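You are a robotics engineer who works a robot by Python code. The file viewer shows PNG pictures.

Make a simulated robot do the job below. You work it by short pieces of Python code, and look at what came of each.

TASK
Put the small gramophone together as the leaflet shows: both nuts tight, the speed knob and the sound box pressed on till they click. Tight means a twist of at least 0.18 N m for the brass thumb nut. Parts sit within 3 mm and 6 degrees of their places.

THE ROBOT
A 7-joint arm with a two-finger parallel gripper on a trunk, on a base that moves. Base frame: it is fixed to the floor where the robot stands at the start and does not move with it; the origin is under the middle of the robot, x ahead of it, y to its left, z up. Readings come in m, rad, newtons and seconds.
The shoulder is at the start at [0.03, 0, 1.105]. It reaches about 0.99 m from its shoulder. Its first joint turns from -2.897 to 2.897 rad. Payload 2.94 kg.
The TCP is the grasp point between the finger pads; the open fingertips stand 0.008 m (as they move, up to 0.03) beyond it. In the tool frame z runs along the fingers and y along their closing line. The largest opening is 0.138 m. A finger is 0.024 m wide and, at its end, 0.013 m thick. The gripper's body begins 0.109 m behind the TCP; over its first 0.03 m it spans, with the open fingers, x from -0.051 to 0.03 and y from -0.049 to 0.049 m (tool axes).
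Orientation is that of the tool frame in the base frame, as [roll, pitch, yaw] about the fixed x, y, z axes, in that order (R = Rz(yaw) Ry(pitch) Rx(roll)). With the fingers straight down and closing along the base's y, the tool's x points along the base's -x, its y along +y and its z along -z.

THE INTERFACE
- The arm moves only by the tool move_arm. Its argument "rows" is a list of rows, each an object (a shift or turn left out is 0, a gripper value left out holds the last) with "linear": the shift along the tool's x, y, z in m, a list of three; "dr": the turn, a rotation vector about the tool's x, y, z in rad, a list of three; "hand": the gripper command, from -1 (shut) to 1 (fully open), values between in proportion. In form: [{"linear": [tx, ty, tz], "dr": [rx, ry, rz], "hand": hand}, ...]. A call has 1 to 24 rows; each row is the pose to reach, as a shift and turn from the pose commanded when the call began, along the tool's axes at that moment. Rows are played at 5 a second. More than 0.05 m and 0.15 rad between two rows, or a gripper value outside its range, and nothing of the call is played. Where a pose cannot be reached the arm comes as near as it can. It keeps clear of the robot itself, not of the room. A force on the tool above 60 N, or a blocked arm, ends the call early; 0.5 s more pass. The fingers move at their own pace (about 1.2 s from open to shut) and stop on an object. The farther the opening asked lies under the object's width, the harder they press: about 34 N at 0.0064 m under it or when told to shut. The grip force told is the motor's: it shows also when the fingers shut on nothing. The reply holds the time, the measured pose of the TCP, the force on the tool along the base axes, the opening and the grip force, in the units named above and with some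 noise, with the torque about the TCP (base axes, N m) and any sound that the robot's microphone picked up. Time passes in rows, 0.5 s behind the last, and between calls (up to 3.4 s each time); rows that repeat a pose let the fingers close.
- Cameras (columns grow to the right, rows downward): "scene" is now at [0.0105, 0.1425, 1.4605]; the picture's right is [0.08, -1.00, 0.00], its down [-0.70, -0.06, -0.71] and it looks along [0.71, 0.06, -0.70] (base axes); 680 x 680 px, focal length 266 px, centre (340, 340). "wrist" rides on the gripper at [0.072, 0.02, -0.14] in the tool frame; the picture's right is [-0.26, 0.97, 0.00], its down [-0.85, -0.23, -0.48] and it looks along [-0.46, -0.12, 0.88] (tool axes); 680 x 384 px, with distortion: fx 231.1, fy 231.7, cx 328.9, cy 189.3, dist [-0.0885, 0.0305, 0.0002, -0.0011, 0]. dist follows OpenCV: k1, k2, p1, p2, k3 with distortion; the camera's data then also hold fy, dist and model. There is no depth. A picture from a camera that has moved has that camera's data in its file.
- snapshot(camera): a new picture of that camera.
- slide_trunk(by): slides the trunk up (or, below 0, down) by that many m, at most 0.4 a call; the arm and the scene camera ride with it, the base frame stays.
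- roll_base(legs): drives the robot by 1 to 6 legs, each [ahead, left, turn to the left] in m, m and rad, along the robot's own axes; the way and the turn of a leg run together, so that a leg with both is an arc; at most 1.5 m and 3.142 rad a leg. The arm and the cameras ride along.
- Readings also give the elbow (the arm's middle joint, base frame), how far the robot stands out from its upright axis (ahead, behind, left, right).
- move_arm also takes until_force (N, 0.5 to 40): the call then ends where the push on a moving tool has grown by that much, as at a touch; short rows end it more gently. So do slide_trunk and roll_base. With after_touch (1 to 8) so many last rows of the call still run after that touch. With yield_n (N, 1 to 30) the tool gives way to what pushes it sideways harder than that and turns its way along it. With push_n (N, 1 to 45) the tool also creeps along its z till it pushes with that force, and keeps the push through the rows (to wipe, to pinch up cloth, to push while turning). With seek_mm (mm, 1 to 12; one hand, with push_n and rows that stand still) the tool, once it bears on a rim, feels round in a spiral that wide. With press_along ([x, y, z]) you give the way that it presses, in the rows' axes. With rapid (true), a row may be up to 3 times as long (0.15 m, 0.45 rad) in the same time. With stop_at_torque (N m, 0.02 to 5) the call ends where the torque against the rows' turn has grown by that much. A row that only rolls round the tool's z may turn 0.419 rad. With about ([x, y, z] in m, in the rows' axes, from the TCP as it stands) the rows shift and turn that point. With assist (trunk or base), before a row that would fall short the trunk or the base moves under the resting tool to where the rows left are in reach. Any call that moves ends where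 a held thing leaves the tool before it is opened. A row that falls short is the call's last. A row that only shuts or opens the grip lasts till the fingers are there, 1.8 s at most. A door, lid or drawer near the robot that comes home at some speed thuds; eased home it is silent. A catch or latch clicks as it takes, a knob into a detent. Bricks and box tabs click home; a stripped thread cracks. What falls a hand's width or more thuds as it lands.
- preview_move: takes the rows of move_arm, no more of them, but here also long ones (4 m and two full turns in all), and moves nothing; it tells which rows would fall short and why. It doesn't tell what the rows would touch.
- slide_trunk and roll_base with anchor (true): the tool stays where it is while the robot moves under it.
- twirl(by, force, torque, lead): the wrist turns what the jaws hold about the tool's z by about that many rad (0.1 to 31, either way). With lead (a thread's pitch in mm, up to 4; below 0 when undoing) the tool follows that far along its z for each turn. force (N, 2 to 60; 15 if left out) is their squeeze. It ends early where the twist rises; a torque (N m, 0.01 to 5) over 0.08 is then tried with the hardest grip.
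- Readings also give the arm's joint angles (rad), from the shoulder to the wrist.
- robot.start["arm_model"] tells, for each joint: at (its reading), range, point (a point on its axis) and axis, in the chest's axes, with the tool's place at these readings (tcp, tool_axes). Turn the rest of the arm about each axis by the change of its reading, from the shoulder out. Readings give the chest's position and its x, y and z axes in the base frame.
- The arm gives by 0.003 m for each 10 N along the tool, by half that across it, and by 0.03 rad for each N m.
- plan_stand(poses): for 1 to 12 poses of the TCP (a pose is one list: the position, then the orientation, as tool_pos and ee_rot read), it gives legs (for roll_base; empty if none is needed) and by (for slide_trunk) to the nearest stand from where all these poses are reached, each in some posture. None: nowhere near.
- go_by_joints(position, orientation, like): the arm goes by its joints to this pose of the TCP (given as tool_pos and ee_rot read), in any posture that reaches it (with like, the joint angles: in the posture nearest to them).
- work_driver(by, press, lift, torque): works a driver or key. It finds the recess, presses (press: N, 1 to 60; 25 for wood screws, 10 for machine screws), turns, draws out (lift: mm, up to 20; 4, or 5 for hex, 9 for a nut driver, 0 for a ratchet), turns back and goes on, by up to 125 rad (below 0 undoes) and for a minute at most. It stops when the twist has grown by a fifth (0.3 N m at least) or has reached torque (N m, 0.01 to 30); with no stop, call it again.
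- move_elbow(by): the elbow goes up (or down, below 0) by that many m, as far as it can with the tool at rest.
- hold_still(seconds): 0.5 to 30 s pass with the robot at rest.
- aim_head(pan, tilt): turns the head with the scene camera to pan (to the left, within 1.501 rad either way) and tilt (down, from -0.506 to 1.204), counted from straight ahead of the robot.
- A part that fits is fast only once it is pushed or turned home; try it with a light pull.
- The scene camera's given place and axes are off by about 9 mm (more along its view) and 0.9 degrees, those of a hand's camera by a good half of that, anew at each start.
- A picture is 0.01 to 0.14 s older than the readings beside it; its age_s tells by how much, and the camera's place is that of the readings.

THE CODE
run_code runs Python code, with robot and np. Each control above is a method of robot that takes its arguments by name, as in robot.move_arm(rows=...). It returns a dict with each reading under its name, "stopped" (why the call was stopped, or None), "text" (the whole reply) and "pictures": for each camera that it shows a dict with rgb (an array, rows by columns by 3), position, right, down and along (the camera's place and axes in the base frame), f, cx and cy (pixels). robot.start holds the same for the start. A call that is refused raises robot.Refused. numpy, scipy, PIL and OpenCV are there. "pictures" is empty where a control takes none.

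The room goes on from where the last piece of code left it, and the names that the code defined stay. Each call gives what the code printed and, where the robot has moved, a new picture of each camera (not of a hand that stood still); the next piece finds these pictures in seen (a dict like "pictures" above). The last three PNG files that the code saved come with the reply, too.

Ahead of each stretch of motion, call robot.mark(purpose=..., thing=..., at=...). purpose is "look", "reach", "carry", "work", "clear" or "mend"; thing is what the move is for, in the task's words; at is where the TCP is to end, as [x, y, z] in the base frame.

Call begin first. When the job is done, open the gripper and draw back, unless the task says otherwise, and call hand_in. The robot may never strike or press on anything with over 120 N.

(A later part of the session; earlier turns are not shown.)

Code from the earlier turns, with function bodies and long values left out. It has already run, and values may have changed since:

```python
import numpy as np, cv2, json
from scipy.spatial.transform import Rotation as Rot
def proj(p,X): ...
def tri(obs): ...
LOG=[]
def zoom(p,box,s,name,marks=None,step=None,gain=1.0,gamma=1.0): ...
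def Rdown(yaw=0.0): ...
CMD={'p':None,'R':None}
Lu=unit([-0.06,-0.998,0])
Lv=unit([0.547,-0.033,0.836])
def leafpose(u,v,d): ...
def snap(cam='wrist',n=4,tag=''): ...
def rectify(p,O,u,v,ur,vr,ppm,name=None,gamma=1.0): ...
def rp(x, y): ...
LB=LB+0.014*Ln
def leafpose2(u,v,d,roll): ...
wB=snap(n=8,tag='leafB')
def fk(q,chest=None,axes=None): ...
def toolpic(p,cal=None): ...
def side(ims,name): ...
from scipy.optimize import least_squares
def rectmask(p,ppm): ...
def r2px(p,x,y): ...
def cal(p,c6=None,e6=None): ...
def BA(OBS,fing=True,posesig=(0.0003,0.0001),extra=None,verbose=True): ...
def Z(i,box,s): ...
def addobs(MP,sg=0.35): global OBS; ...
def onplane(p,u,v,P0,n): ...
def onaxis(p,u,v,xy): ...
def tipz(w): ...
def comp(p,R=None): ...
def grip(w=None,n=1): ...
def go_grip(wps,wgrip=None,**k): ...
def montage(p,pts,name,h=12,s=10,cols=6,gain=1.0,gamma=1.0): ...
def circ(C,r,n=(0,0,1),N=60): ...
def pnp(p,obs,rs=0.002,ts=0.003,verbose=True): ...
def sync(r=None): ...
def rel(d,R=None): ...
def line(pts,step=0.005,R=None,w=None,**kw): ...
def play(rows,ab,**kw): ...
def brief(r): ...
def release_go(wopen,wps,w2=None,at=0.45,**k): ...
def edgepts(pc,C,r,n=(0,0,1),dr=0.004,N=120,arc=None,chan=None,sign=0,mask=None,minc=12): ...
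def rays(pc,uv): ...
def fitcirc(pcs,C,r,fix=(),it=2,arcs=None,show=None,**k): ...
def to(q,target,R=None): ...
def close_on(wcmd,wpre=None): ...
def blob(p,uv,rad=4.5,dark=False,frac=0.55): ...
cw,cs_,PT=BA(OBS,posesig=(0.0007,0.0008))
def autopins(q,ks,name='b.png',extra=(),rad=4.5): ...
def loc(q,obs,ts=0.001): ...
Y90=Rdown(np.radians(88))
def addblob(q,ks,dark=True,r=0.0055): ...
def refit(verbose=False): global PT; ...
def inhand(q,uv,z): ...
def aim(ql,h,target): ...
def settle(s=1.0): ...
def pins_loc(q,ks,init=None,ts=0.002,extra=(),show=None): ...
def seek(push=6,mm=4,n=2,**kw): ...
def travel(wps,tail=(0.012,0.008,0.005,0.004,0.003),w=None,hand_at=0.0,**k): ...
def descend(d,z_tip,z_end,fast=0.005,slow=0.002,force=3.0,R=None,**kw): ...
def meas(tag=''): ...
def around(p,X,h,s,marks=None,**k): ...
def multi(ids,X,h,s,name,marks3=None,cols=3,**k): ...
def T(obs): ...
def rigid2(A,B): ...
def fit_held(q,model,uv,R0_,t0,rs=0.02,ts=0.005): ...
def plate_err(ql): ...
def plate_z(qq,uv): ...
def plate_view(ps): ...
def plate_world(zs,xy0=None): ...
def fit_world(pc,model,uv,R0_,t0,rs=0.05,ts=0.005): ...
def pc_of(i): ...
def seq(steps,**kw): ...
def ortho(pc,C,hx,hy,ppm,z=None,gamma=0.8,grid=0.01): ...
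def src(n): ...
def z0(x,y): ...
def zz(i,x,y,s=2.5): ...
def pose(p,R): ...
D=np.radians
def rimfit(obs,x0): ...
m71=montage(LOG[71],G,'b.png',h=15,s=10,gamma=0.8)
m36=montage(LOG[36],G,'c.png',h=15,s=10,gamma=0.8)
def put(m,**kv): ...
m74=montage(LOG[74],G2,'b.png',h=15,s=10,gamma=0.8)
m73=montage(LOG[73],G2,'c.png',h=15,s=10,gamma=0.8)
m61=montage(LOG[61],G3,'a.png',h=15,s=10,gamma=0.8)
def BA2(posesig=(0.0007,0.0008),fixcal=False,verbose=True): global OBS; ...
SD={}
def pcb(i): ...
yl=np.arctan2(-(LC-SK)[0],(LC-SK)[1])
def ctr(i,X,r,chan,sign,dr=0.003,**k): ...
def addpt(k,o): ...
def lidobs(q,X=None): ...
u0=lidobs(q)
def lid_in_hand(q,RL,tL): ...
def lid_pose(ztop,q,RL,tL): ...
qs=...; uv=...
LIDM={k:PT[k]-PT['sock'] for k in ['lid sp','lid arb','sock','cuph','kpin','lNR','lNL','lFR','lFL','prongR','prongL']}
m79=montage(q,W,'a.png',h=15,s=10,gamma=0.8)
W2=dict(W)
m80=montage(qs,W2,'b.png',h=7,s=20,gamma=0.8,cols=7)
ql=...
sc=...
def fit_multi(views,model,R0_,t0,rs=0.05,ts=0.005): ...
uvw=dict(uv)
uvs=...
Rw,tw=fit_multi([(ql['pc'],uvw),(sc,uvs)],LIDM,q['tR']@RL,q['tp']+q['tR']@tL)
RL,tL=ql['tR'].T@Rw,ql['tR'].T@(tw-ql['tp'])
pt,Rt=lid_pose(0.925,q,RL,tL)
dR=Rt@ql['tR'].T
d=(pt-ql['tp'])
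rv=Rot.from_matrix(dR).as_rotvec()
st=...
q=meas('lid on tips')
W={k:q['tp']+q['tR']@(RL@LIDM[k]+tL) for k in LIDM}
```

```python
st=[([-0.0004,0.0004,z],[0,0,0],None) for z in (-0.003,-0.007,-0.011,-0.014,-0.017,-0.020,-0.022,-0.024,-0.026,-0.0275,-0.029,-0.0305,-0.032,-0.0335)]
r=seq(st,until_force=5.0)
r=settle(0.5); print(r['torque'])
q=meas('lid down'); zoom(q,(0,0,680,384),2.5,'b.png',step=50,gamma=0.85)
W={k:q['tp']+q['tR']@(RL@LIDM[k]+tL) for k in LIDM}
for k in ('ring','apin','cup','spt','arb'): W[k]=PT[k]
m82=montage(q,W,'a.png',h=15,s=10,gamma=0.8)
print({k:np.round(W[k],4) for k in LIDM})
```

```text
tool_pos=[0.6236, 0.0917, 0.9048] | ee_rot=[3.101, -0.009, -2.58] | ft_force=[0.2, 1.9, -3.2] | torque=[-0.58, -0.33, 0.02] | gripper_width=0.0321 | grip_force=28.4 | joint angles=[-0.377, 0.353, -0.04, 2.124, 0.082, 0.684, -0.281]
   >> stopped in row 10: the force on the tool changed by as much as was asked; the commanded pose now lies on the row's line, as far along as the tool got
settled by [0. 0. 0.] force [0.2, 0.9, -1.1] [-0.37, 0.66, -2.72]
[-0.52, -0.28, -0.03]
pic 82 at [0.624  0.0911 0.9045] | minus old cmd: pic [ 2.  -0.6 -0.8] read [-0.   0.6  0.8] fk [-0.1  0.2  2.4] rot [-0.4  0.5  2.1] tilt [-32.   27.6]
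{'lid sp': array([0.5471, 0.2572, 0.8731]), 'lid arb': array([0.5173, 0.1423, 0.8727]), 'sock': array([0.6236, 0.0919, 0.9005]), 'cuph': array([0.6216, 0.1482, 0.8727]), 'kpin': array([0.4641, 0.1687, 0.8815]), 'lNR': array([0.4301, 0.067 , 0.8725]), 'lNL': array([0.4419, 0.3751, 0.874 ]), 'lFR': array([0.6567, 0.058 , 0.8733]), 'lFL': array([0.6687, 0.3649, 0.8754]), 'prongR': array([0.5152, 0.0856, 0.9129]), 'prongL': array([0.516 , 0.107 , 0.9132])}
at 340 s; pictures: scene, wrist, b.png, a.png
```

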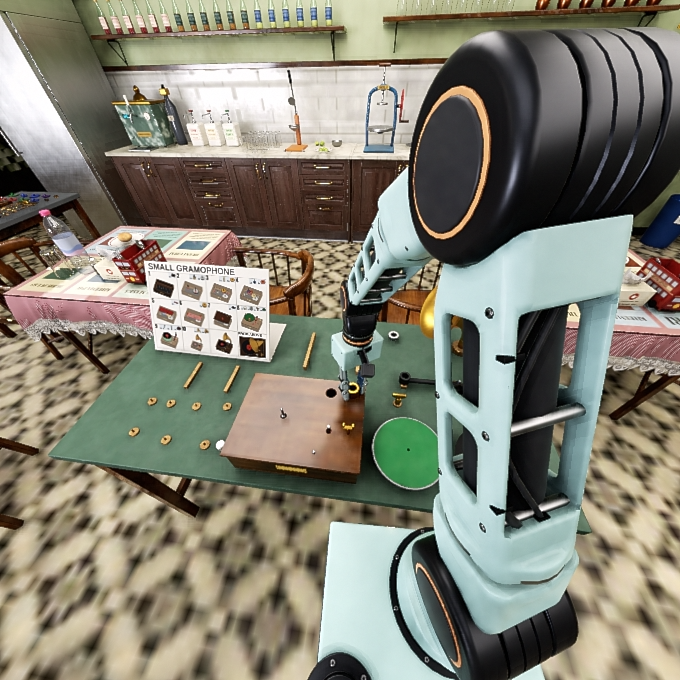

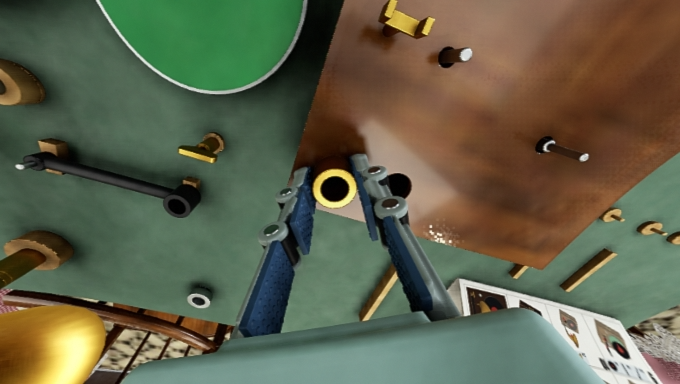

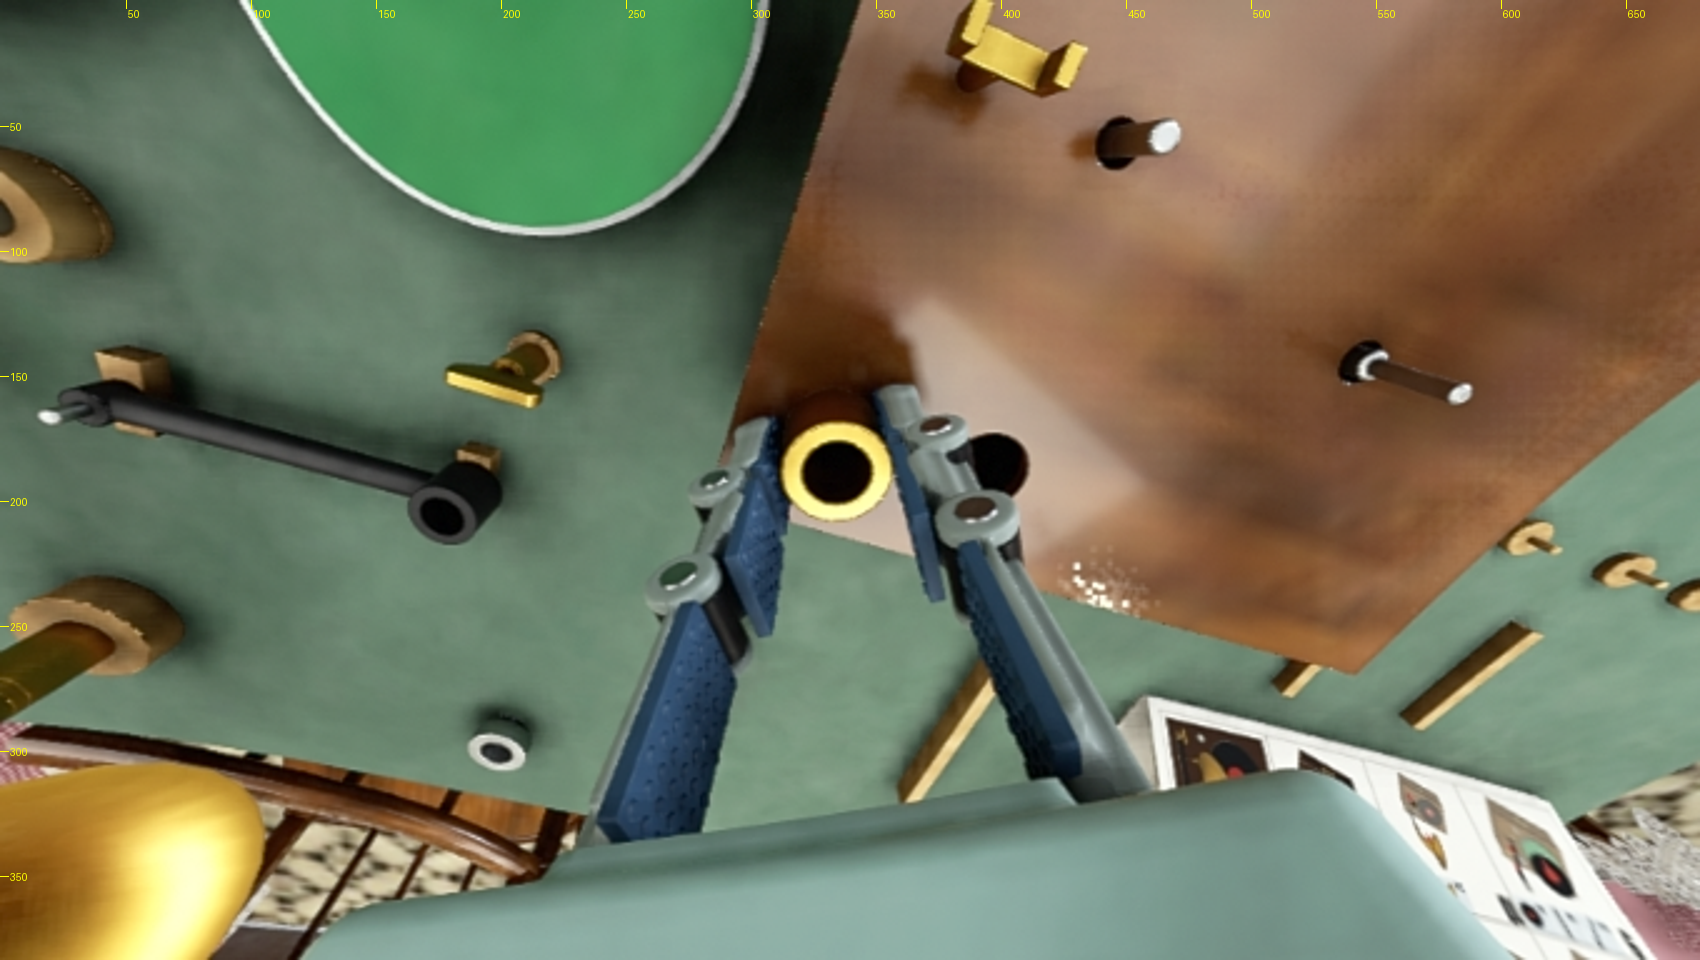

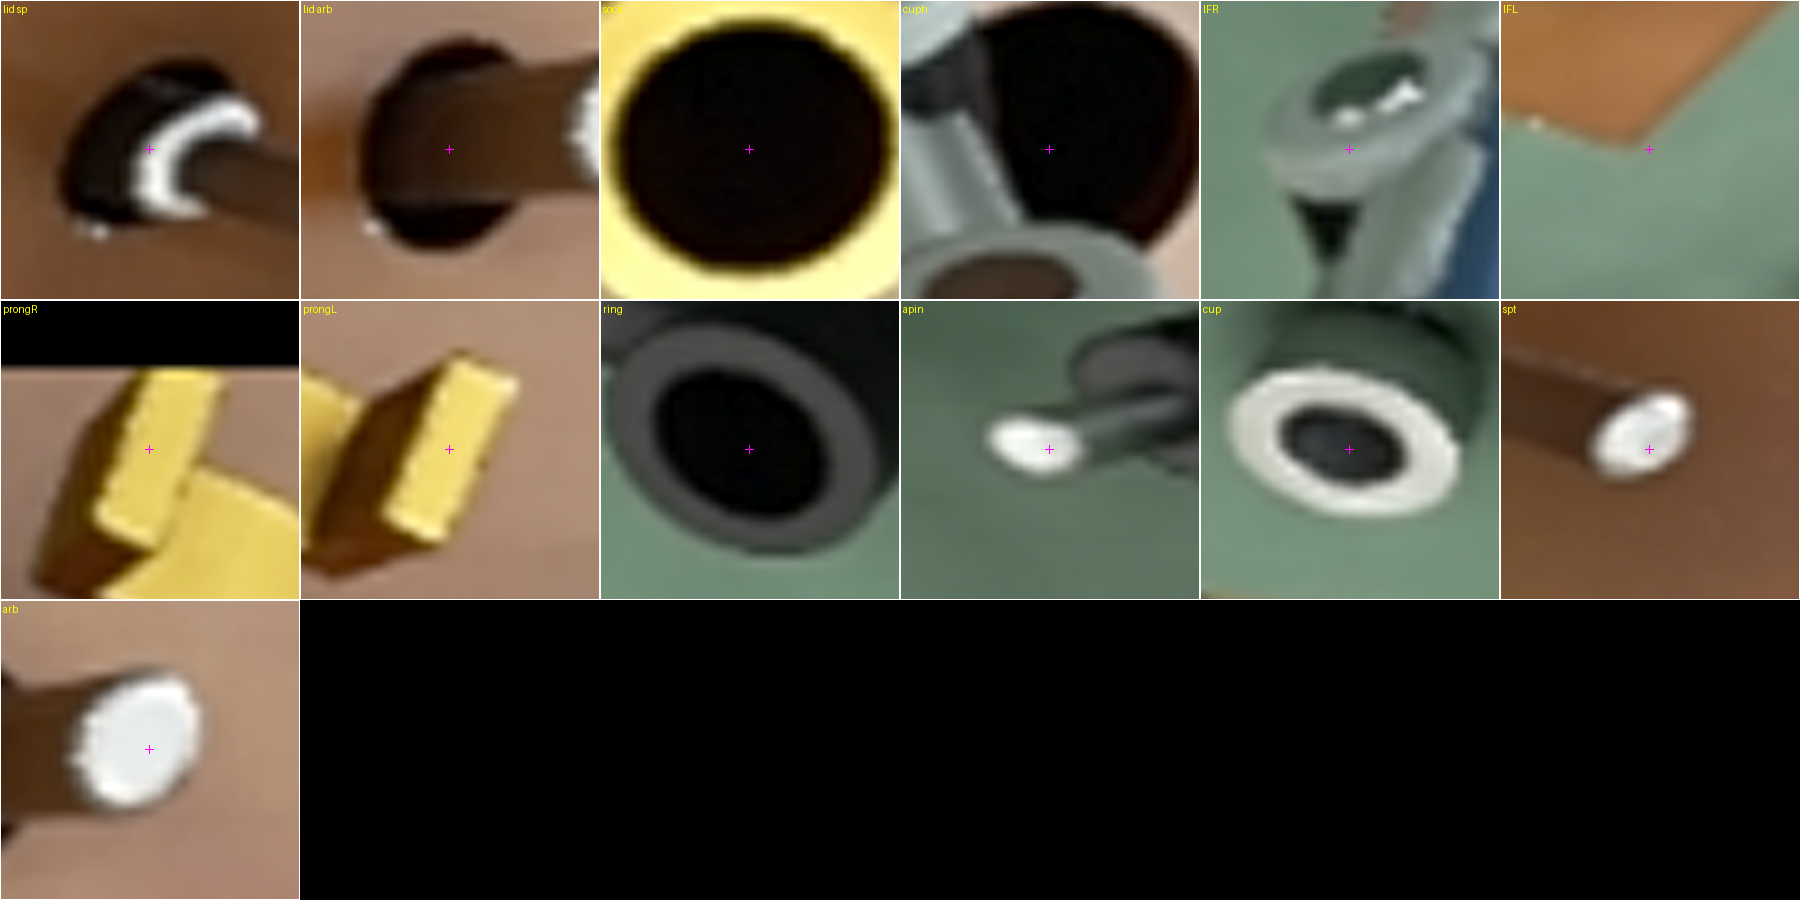

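```python
def Tb(obs):
    X,e=tri([(pcb(i),u,v) for i,u,v in obs]); return X,np.round(np.array(e)*1e3,1)
print('lid NR bottom',Tb([m71('lNR',1676,120),m73('lNR',1676,125),m74('lNR',101,122),m36('lNR',1671,153),m61('lNR',1070,401)]),PT['lNR'])
f=multi([68,69,70,71,73,74,36,37],PT['cFR'],12,18,'a.png',cols=4,gamma=0.8)
```

```text
lid NR bottom (array([0.7185, 0.0157, 0.8004]), array([0.4, 0.4, 0.1, 0.2, 0.7])) [0.7183 0.0158 0.8078]
at 340 s; pictures: a.png
```

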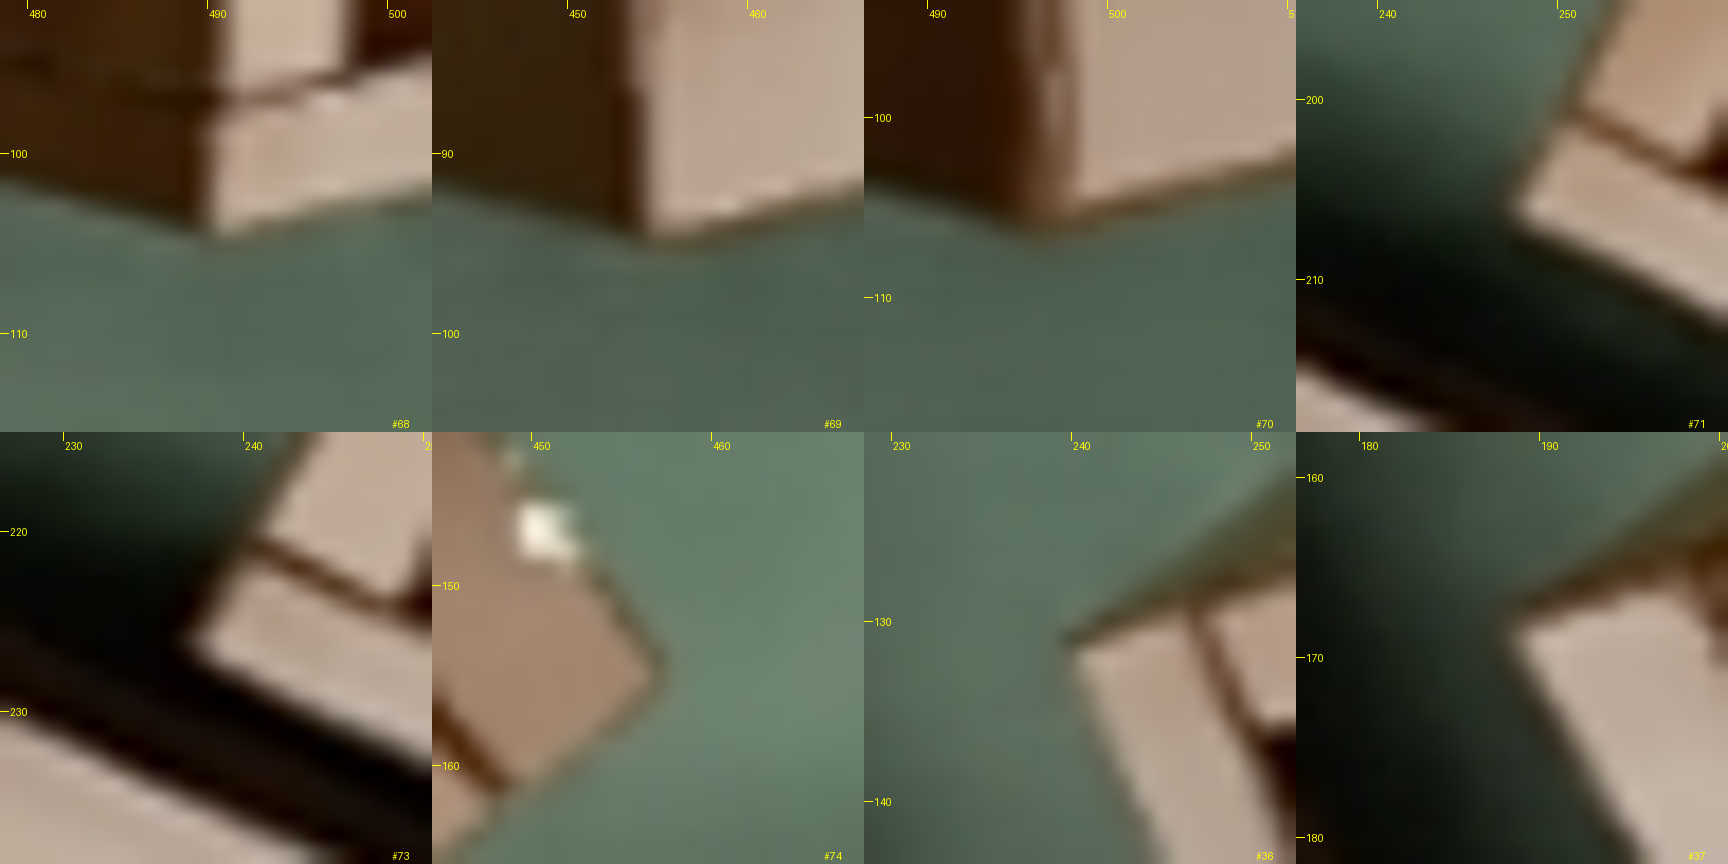

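```python
print(Tb([f(205,242),f(642,248),f(1505,210),f(182,648),f(675,678),f(1062,640),f(1500,622)]))
ql=loc(q,[(PT['ring'],*m82('ring',742,444)[1:]),(PT['apin'],*m82('apin',1034,445)[1:]),(PT['cup'],*m82('cup',1343,446)[1:]),(PT['spt'],*m82('spt',1643,436)[1:]),(PT['arb'],*m82('arb',141,741)[1:])])
uvw={'lid sp':m82('lid sp',147,147)[1:],'lid arb':m82('lid arb',450,145)[1:],'sock':m82('sock',752,147)[1:],'prongL':m82('prongL',451,451)[1:],'lFL':m82('lFL',1632,151)[1:]}
Rw,tw=fit_multi([(ql['pc'],uvw)],LIDM,ql['tR']@RL,ql['tp']+ql['tR']@tL)
print(Rot.from_matrix(Rw).as_rotvec()*1e3,{k:np.round(Rw@LIDM[k]+tw,4) for k in LIDM})
```

```text
(array([0.6545, 0.0632, 0.8649]), array([0.3, 0.3, 0.3, 0.3, 0.3, 0.1, 0.2]))
pnp tool [0.6244 0.092  0.9046] tilt [-32.   28.3] vs reported [0.39 0.82 0.06] rms px 0.2
rms px 0.35
[ 2.2631  5.7665 -1.9707] {'lid sp': array([0.5476, 0.2579, 0.873 ]), 'lid arb': array([0.5176, 0.1431, 0.8729]), 'sock': array([0.6239, 0.0925, 0.9002]), 'cuph': array([0.6219, 0.1488, 0.8724]), 'kpin': array([0.4645, 0.1696, 0.8821]), 'lNR': array([0.4302, 0.068 , 0.8734]), 'lNL': array([0.4426, 0.3761, 0.8744]), 'lFR': array([0.6568, 0.0585, 0.8729]), 'lFL': array([0.6694, 0.3654, 0.8745]), 'prongR': array([0.5157, 0.0864, 0.9133]), 'prongL': array([0.5165, 0.1079, 0.9135])}
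at 340 s; pictures: none, as the robot has not moved
```

```python
KN=np.array([0.497,0.426,0.797])
vis=[]
for i,p_ in enumerate(LOG):
    pc=cal(p_); dd=(KN-pc['position'])@pc['along']
    if dd>0.05:
        u,v=proj(pc,KN)[0]
        if 10<u<p_['rgb'].shape[1]-10 and 10<v<p_['rgb'].shape[0]-10 and p_['cam']=='wrist' and np.linalg.norm(KN-pc['position'])<0.4 and (np.linalg.norm(KN-pc['position'])/dd<2.0): vis.append((i,round(float(np.linalg.norm(KN-pc['position'])),2),int(u),int(v)))
print(vis)
ids=[v[0] for v in vis][:24]
f=multi(ids,KN,20,8,'a.png',cols=6,gamma=1.0)
```

```text
[(18, 0.3, 443, 42), (19, 0.29, 450, 43), (20, 0.29, 450, 43), (21, 0.23, 494, 34), (24, 0.37, 608, 50), (25, 0.36, 632, 48), (29, 0.34, 379, 194), (30, 0.31, 379, 201), (31, 0.31, 379, 201), (32, 0.32, 381, 203), (33, 0.26, 394, 236), (41, 0.38, 424, 307), (42, 0.24, 442, 90), (43, 0.22, 455, 92), (44, 0.39, 407, 248), (45, 0.38, 412, 258), (46, 0.35, 420, 277), (47, 0.34, 465, 254), (48, 0.34, 468, 257), (51, 0.37, 395, 234), (52, 0.33, 404, 260), (56, 0.37, 394, 284), (57, 0.37, 394, 284), (58, 0.37, 394, 285), (59, 0.37, 395, 285), (60, 0.37, 395, 286), (63, 0.31, 300, 216), (64, 0.29, 297, 229), (65, 0.24, 424, 77)]
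at 340 s; pictures: a.png
```

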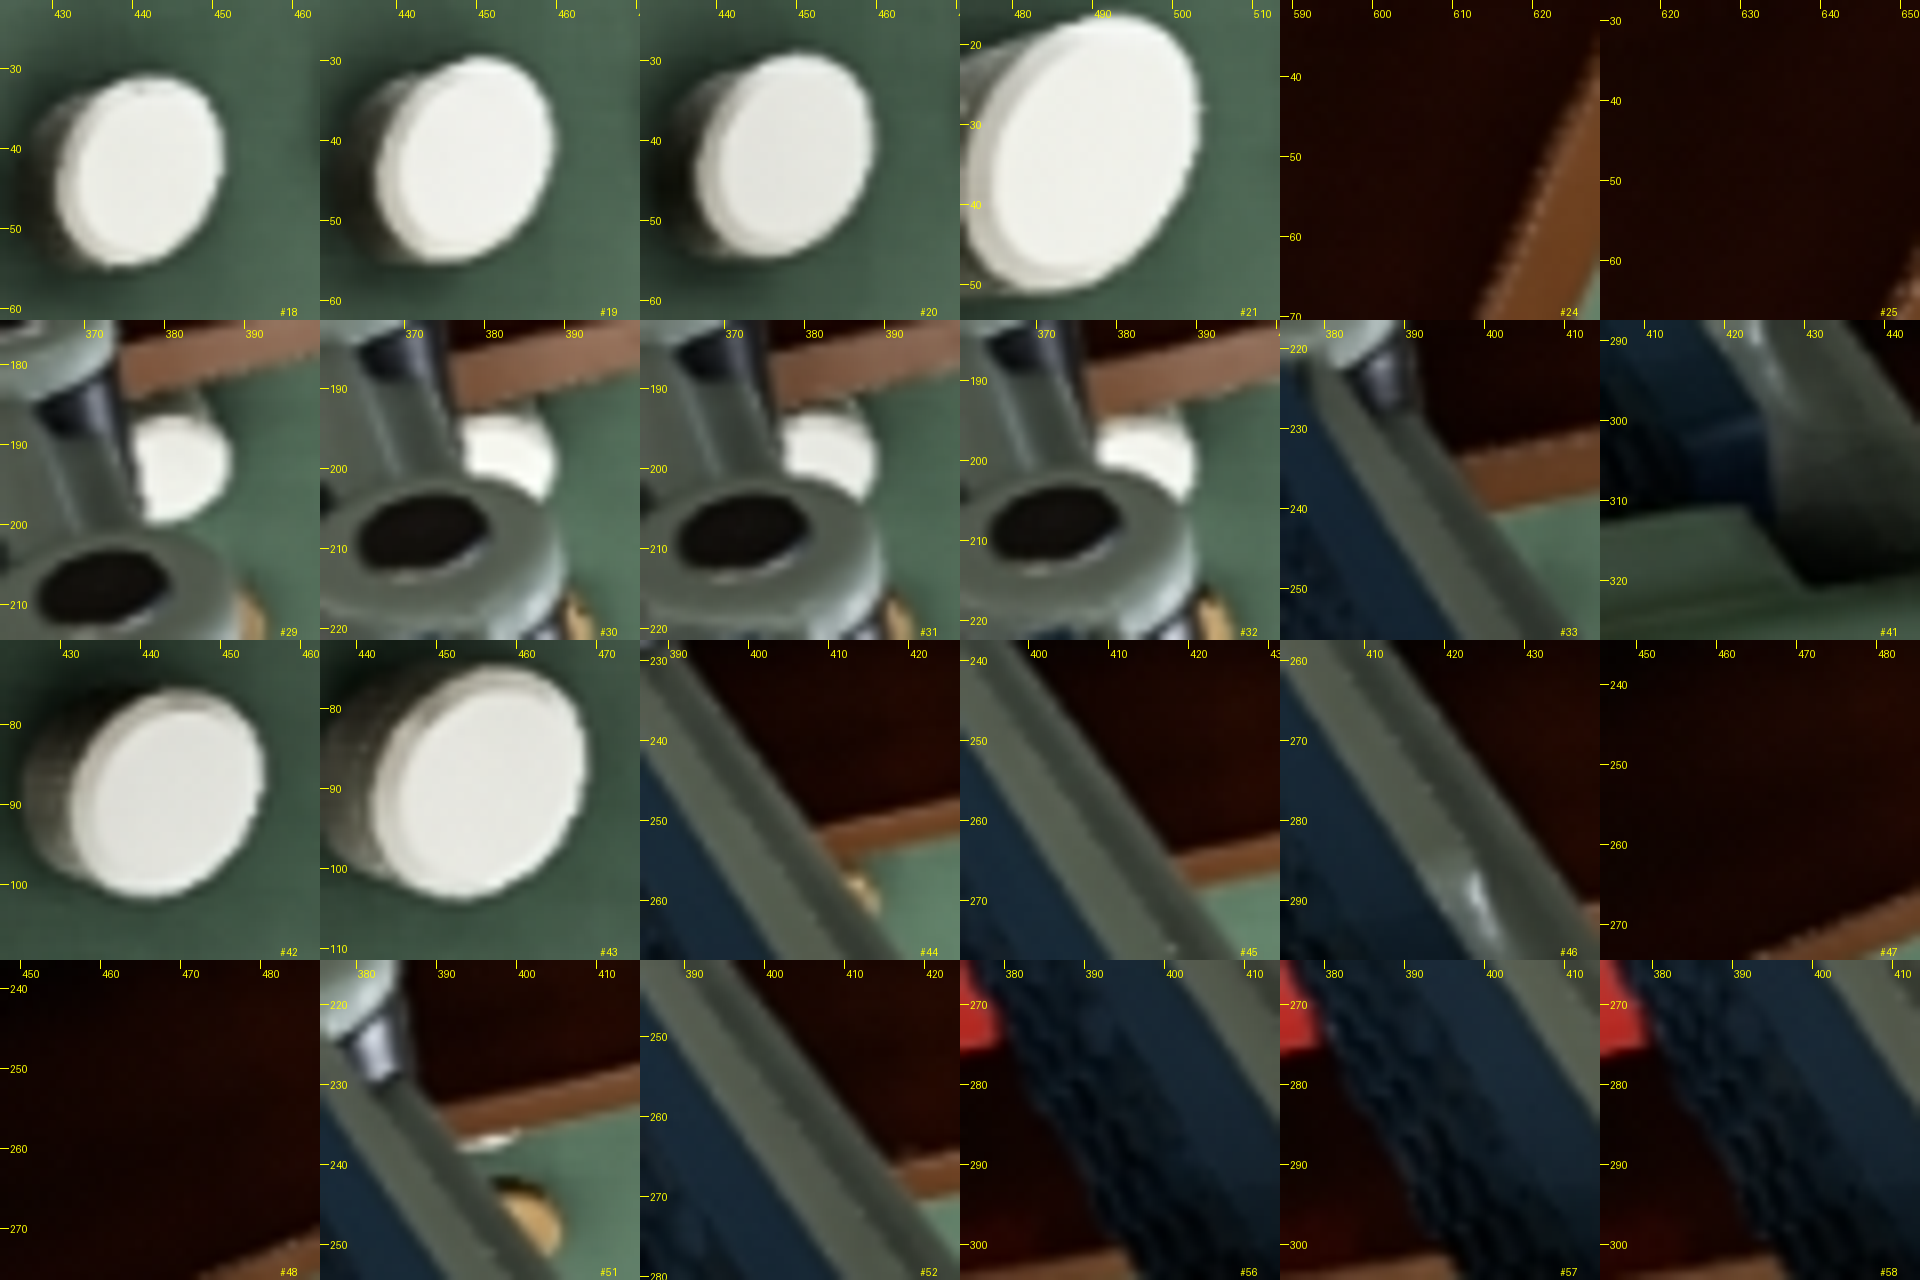

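```python
X,e=Tb([f(148,170),f(476,158),f(1097,148),f(178,796),f(492,788)]);print(X,e)
P=[pcb(i) for i in (18,21,42,43,65)]
k1=fitcirc(P,X-[0,0,0.001],0.0125,chan=[1,1,1],sign=-1,dr=0.003,show='a.png')
ims=[]
for pc in P:
    c=proj(pc,k1[:3])[0]; ims.append(zoom(pc,(c[0]-25,c[1]-25,c[0]+25,c[1]+25),7,None,marks=[proj(pc,circ([k1[0],k1[1],0.7785],k1[3]))],gamma=0.5))
side(ims,'b.png')
rectify(wB,LB,Lu,Lv,(0.315,0.405),(0.165,0.192),18000,'c.png')
```

```text
[0.4958 0.4246 0.7973] [0.4 0.2 0.2 0.6 0.1]
circle [0.496  0.4246 0.7947 0.011 ] n [120, 120, 120, 120, 120] mad mm 0.17
at 340 s; pictures: b.png, c.png
```

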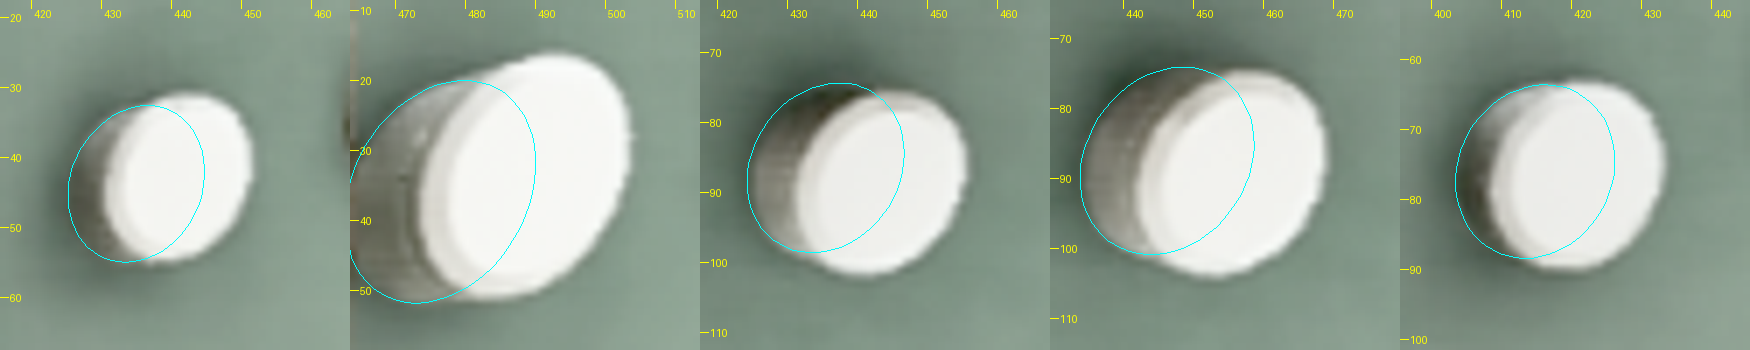

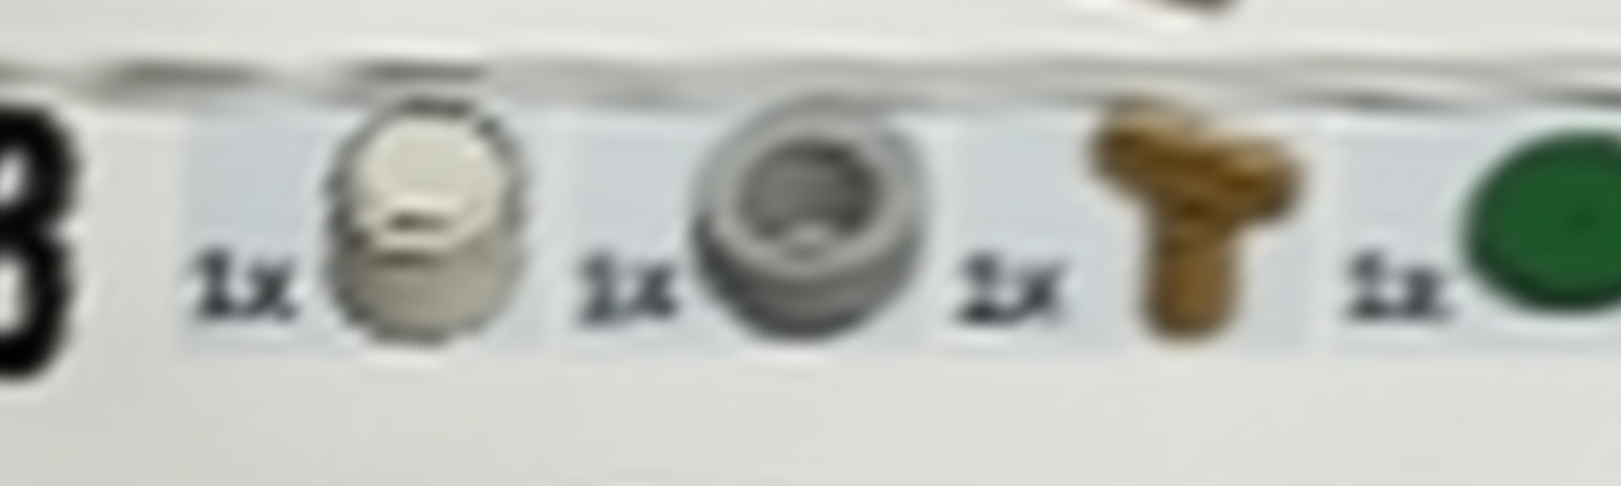

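```python
KN=np.array([0.496,0.4246,0.797])
robot.mark(purpose='clear',thing='wooden lid',at=[0.624,0.092,0.95])
r=seq([([0,0,-0.0005],[0,0,0],0.034),([0,0,-0.0005],[0,0,0],0.044),([0,0,-0.0005],[0,0,0],0.044)])
robot.mark(purpose='reach',thing='speed knob',at=[KN[0],KN[1],0.8123])
p=CMD['p'].copy()
r=travel([(p+[0,0,0.035],Rdown(yl),0.01),(p+[-0.005,0.015,0.07],Rdown(D(38)),0.03),(np.array([0.502,0.415,0.965]),Rdown(D(85)),0.04),(np.array([KN[0],KN[1],0.85]),Rdown(Y90))],tail=(0.010,0.006,0.004),w=0.035,hand_at=0.3)
q=meas('over knob'); zoom(q,(0,0,680,384),2.5,'b.png',step=50,gamma=0.85)
qs=snap('scene',4,'lid on'); zoom(qs,(200,330,420,500),7,'a.png',step=20,gamma=0.8)
k2=fitcirc([cal(q)],k1[:3],0.011,fix=('z',),chan=[1,1,1],sign=-1,dr=0.003,show='c.png')
```

```text
tool_pos=[0.6231, 0.0915, 0.9043] | ee_rot=[3.1, -0.012, -2.58] | ft_force=[0.7, 0.0, -0.3] | torque=[-0.01, 0.01, -0.01] | gripper_width=0.0441 | grip_force=0.0 | joint angles=[-0.379, 0.356, -0.04, 2.122, 0.08, 0.686, -0.278]
   >> mean force: [0.22, 0.84, 0.81]
Traceback (most recent call last):
  File "code140", line 6, in <module>
    r=travel([(p+[0,0,0.035],Rdown(yl),0.01),(p+[-0.005,0.015,0.07],Rdown(D(38)),0.03),(np.array([0.502,0.415,0.965]),Rdown(D(85)),0.04),(np.array([KN[0],KN[1],0.85]),Rdown(Y90))],tail=(0.010,0.006,0.004),w=0.035,hand_at=0.3)
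                                                                                                                                                                       ~~~~~^^^^^
  File "code9", line 16, in Rdown
    return Rot.from_euler('z',yaw).as_matrix()@R0
           ~~~~~~~~~~~~~~^^^^^^^^^
ValueError: Expected `angles` parameter to have shape (N, 1), got (3, 3).
at 341 s; pictures: scene, wrist
```

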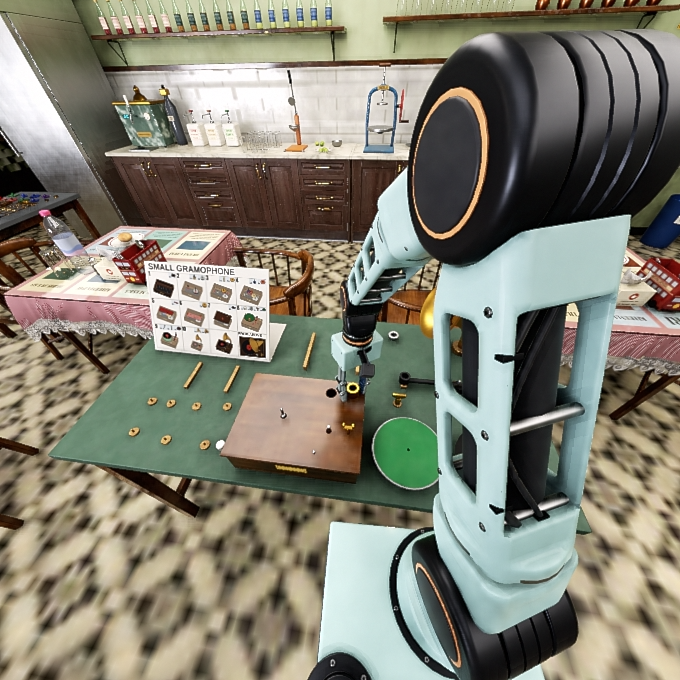

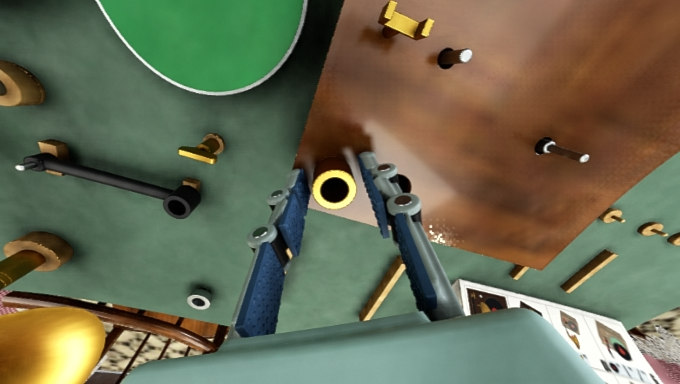

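```python
qL=meas('lid released')
p=CMD['p'].copy()
r=travel([(p+[0,0,0.035],Rdown(yl),0.01),(p+[-0.005,0.015,0.07],Rdown(D(38)),0.03),(np.array([0.502,0.415,0.965]),Rdown(D(85)),0.04),(np.array([KN[0],KN[1],0.85]),Y90)],tail=(0.010,0.006,0.004),w=0.035,hand_at=0.3)
q=meas('over knob'); zoom(q,(0,0,680,384),2.5,'b.png',step=50,gamma=0.85)
qs=snap('scene',4,'lid on'); zoom(qs,(200,330,420,500),7,'a.png',step=20,gamma=0.8)
k2=fitcirc([cal(q)],k1[:3],0.011,fix=('z',),chan=[1,1,1],sign=-1,dr=0.003,show='c.png'); print(qL['id'],q['id'],qs['id'])
```

```text
pic 83 at [0.6236 0.0915 0.9045] | minus old cmd: pic [-0.   0.7  0.4] read [-0.9  0.4  0.3] fk [-0.9  0.4  1.8] rot [0.7 0.9 2.5] tilt [-32.6  28.6]
tool_pos=[0.4968, 0.4242, 0.8508] | ee_rot=[3.138, -0.002, -1.611] | ft_force=[0.6, 0.2, 0.6] | torque=[0.01, -0.01, -0.02] | gripper_width=0.035 | grip_force=0.0 | joint angles=[-0.915, 0.75, 0.257, 1.637, -0.243, 0.787, -0.25]
pic 84 at [0.4965 0.4247 0.8508] | minus old cmd: pic [2.1 0.3 1.4] read [ 0.8 -0.4  0.8] fk [-0.5  0.5  1.7] rot [-0.3  4.2 -3.1] tilt [-4.2 -0.3]
circle [0.4951 0.4253 0.7947 0.0111] n [120] mad mm 0.1
83 84 85
at 344 s; pictures: scene, wrist, b.png, a.png, c.png
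```

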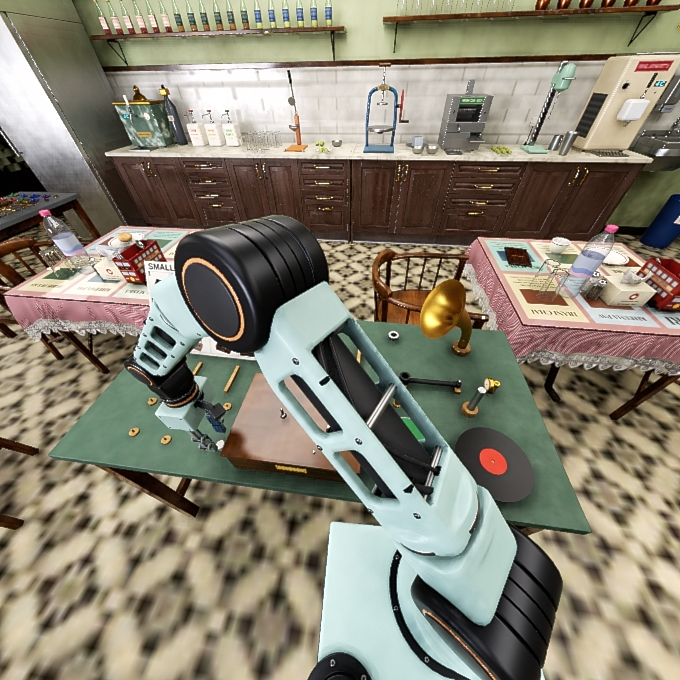

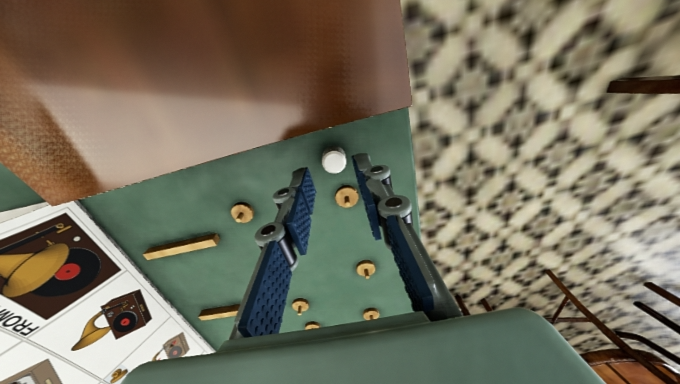

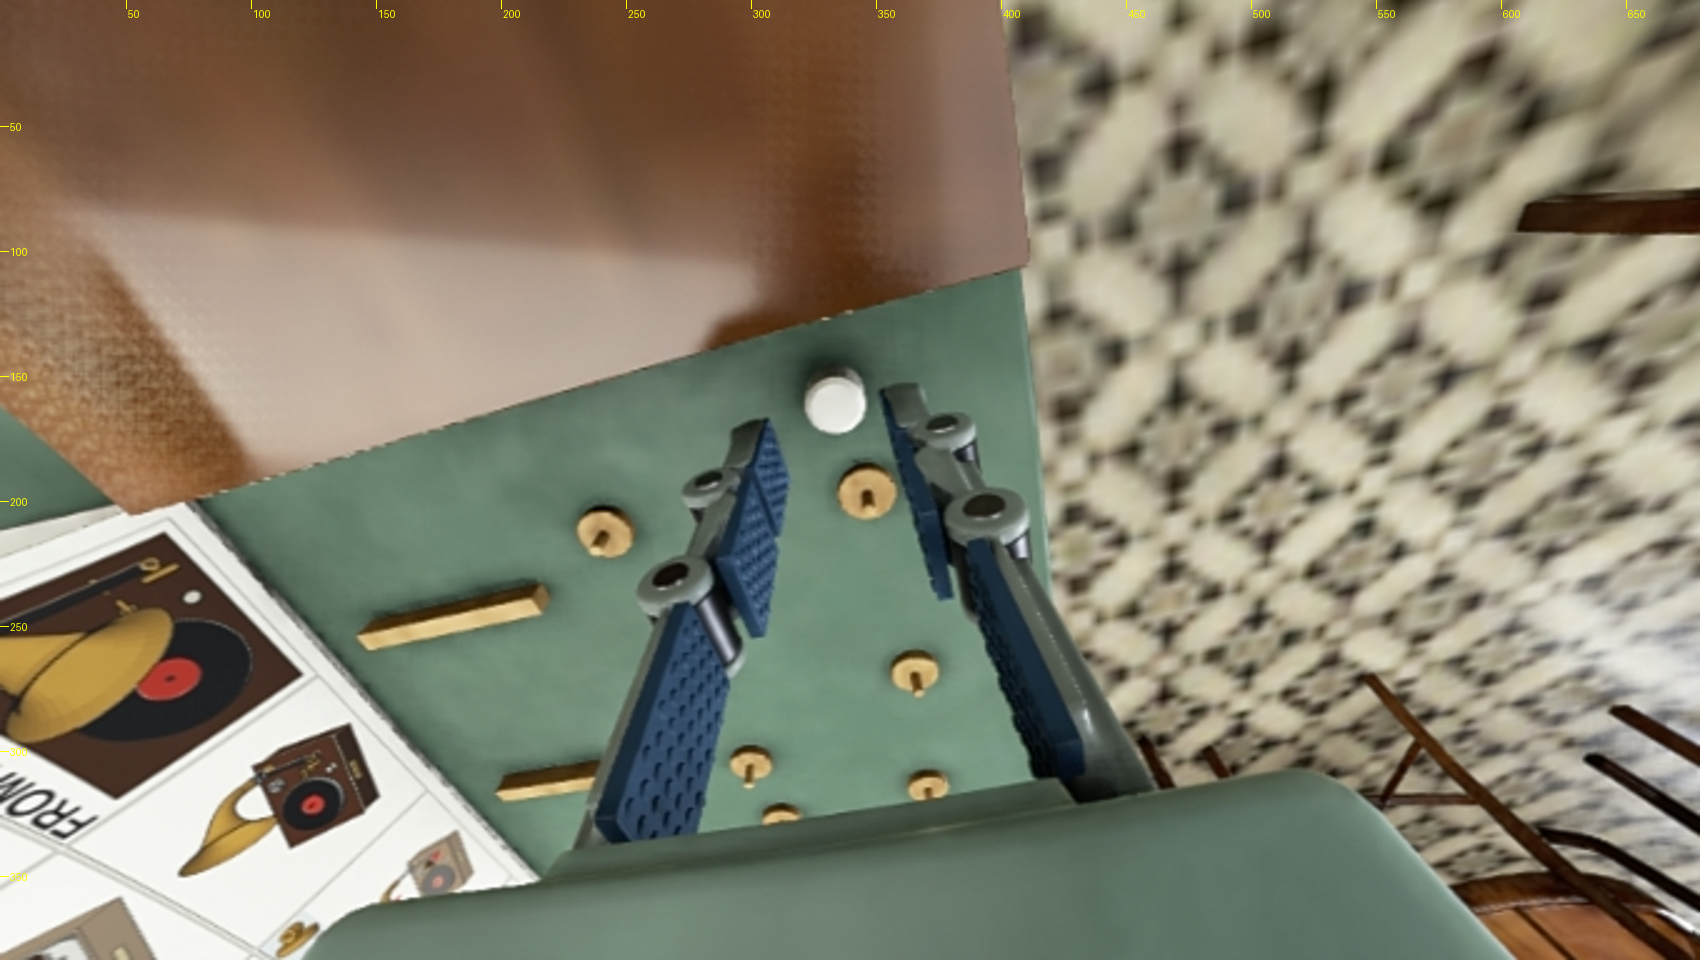

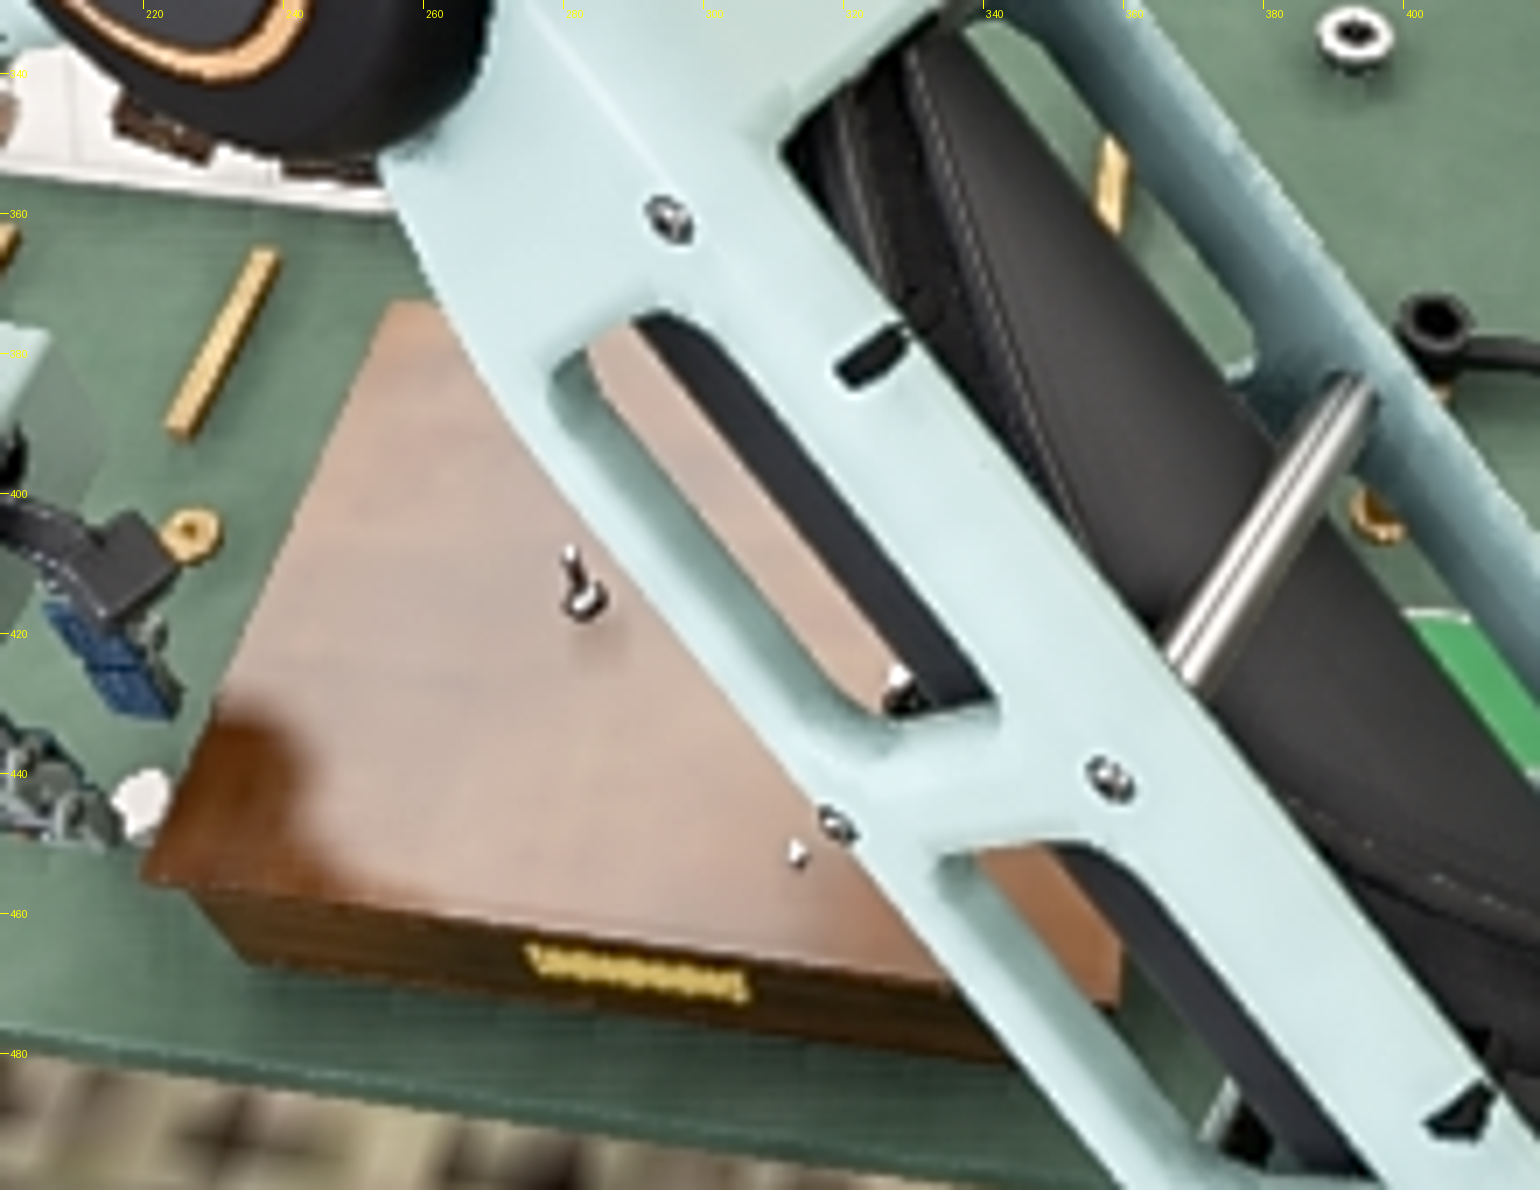

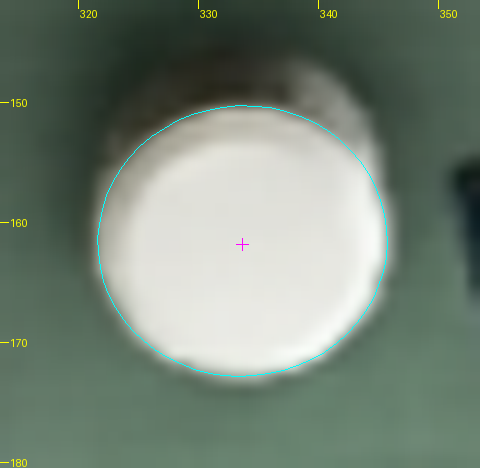

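```python
d=np.array([k2[0],k2[1],0.8125])-q['tp']
r=line([[d[0],d[1],-0.012],d],step=0.008,until_force=4,R=Y90)
r=close_on(0.017,0.0275)
q=meas('knob gripped'); zoom(q,(0,0,680,384),2.5,'b.png',step=50,gamma=0.85)
k3=fitcirc([cal(q)],[q['tp'][0],q['tp'][1],0.7947],0.011,fix=('z',),chan=[1,1,1],sign=-1,dr=0.003,show='c.png')
hK=q['tR'].T@(k3[:3]-q['tp']); print(hK)
```

```text
tool_pos=[0.4952, 0.4258, 0.8107] | ee_rot=[3.138, -0.002, -1.611] | ft_force=[0.4, 0.4, 0.2] | torque=[0.02, -0.02, -0.02] | gripper_width=0.035 | grip_force=0.0 | joint angles=[-0.93, 0.824, 0.237, 1.634, -0.262, 0.719, -0.234]
tool_pos=[0.4952, 0.4258, 0.8106] | ee_rot=[3.138, -0.002, -1.611] | ft_force=[0.1, -0.5, -0.3] | torque=[0.01, 0.0, 0.0] | gripper_width=0.0215 | grip_force=19.3 | joint angles=[-0.93, 0.824, 0.239, 1.634, -0.262, 0.719, -0.232]
   >> mean force: [0.02, 0.14, 0.07]
pic 86 at [0.4954 0.4256 0.8117] | minus old cmd: pic [ 1.9  0.7 -1.7] read [ 0.1  0.5 -1.9] fk [-0.7  0.2 -0.2] rot [ 0.4  4.3 -3.2] tilt [-4.3  0.4]
circle [0.495  0.4246 0.7947 0.0108] n [120] mad mm 0.24
[0.001  0.0003 0.017 ]
at 348 s; pictures: scene, wrist, b.png, c.png
```

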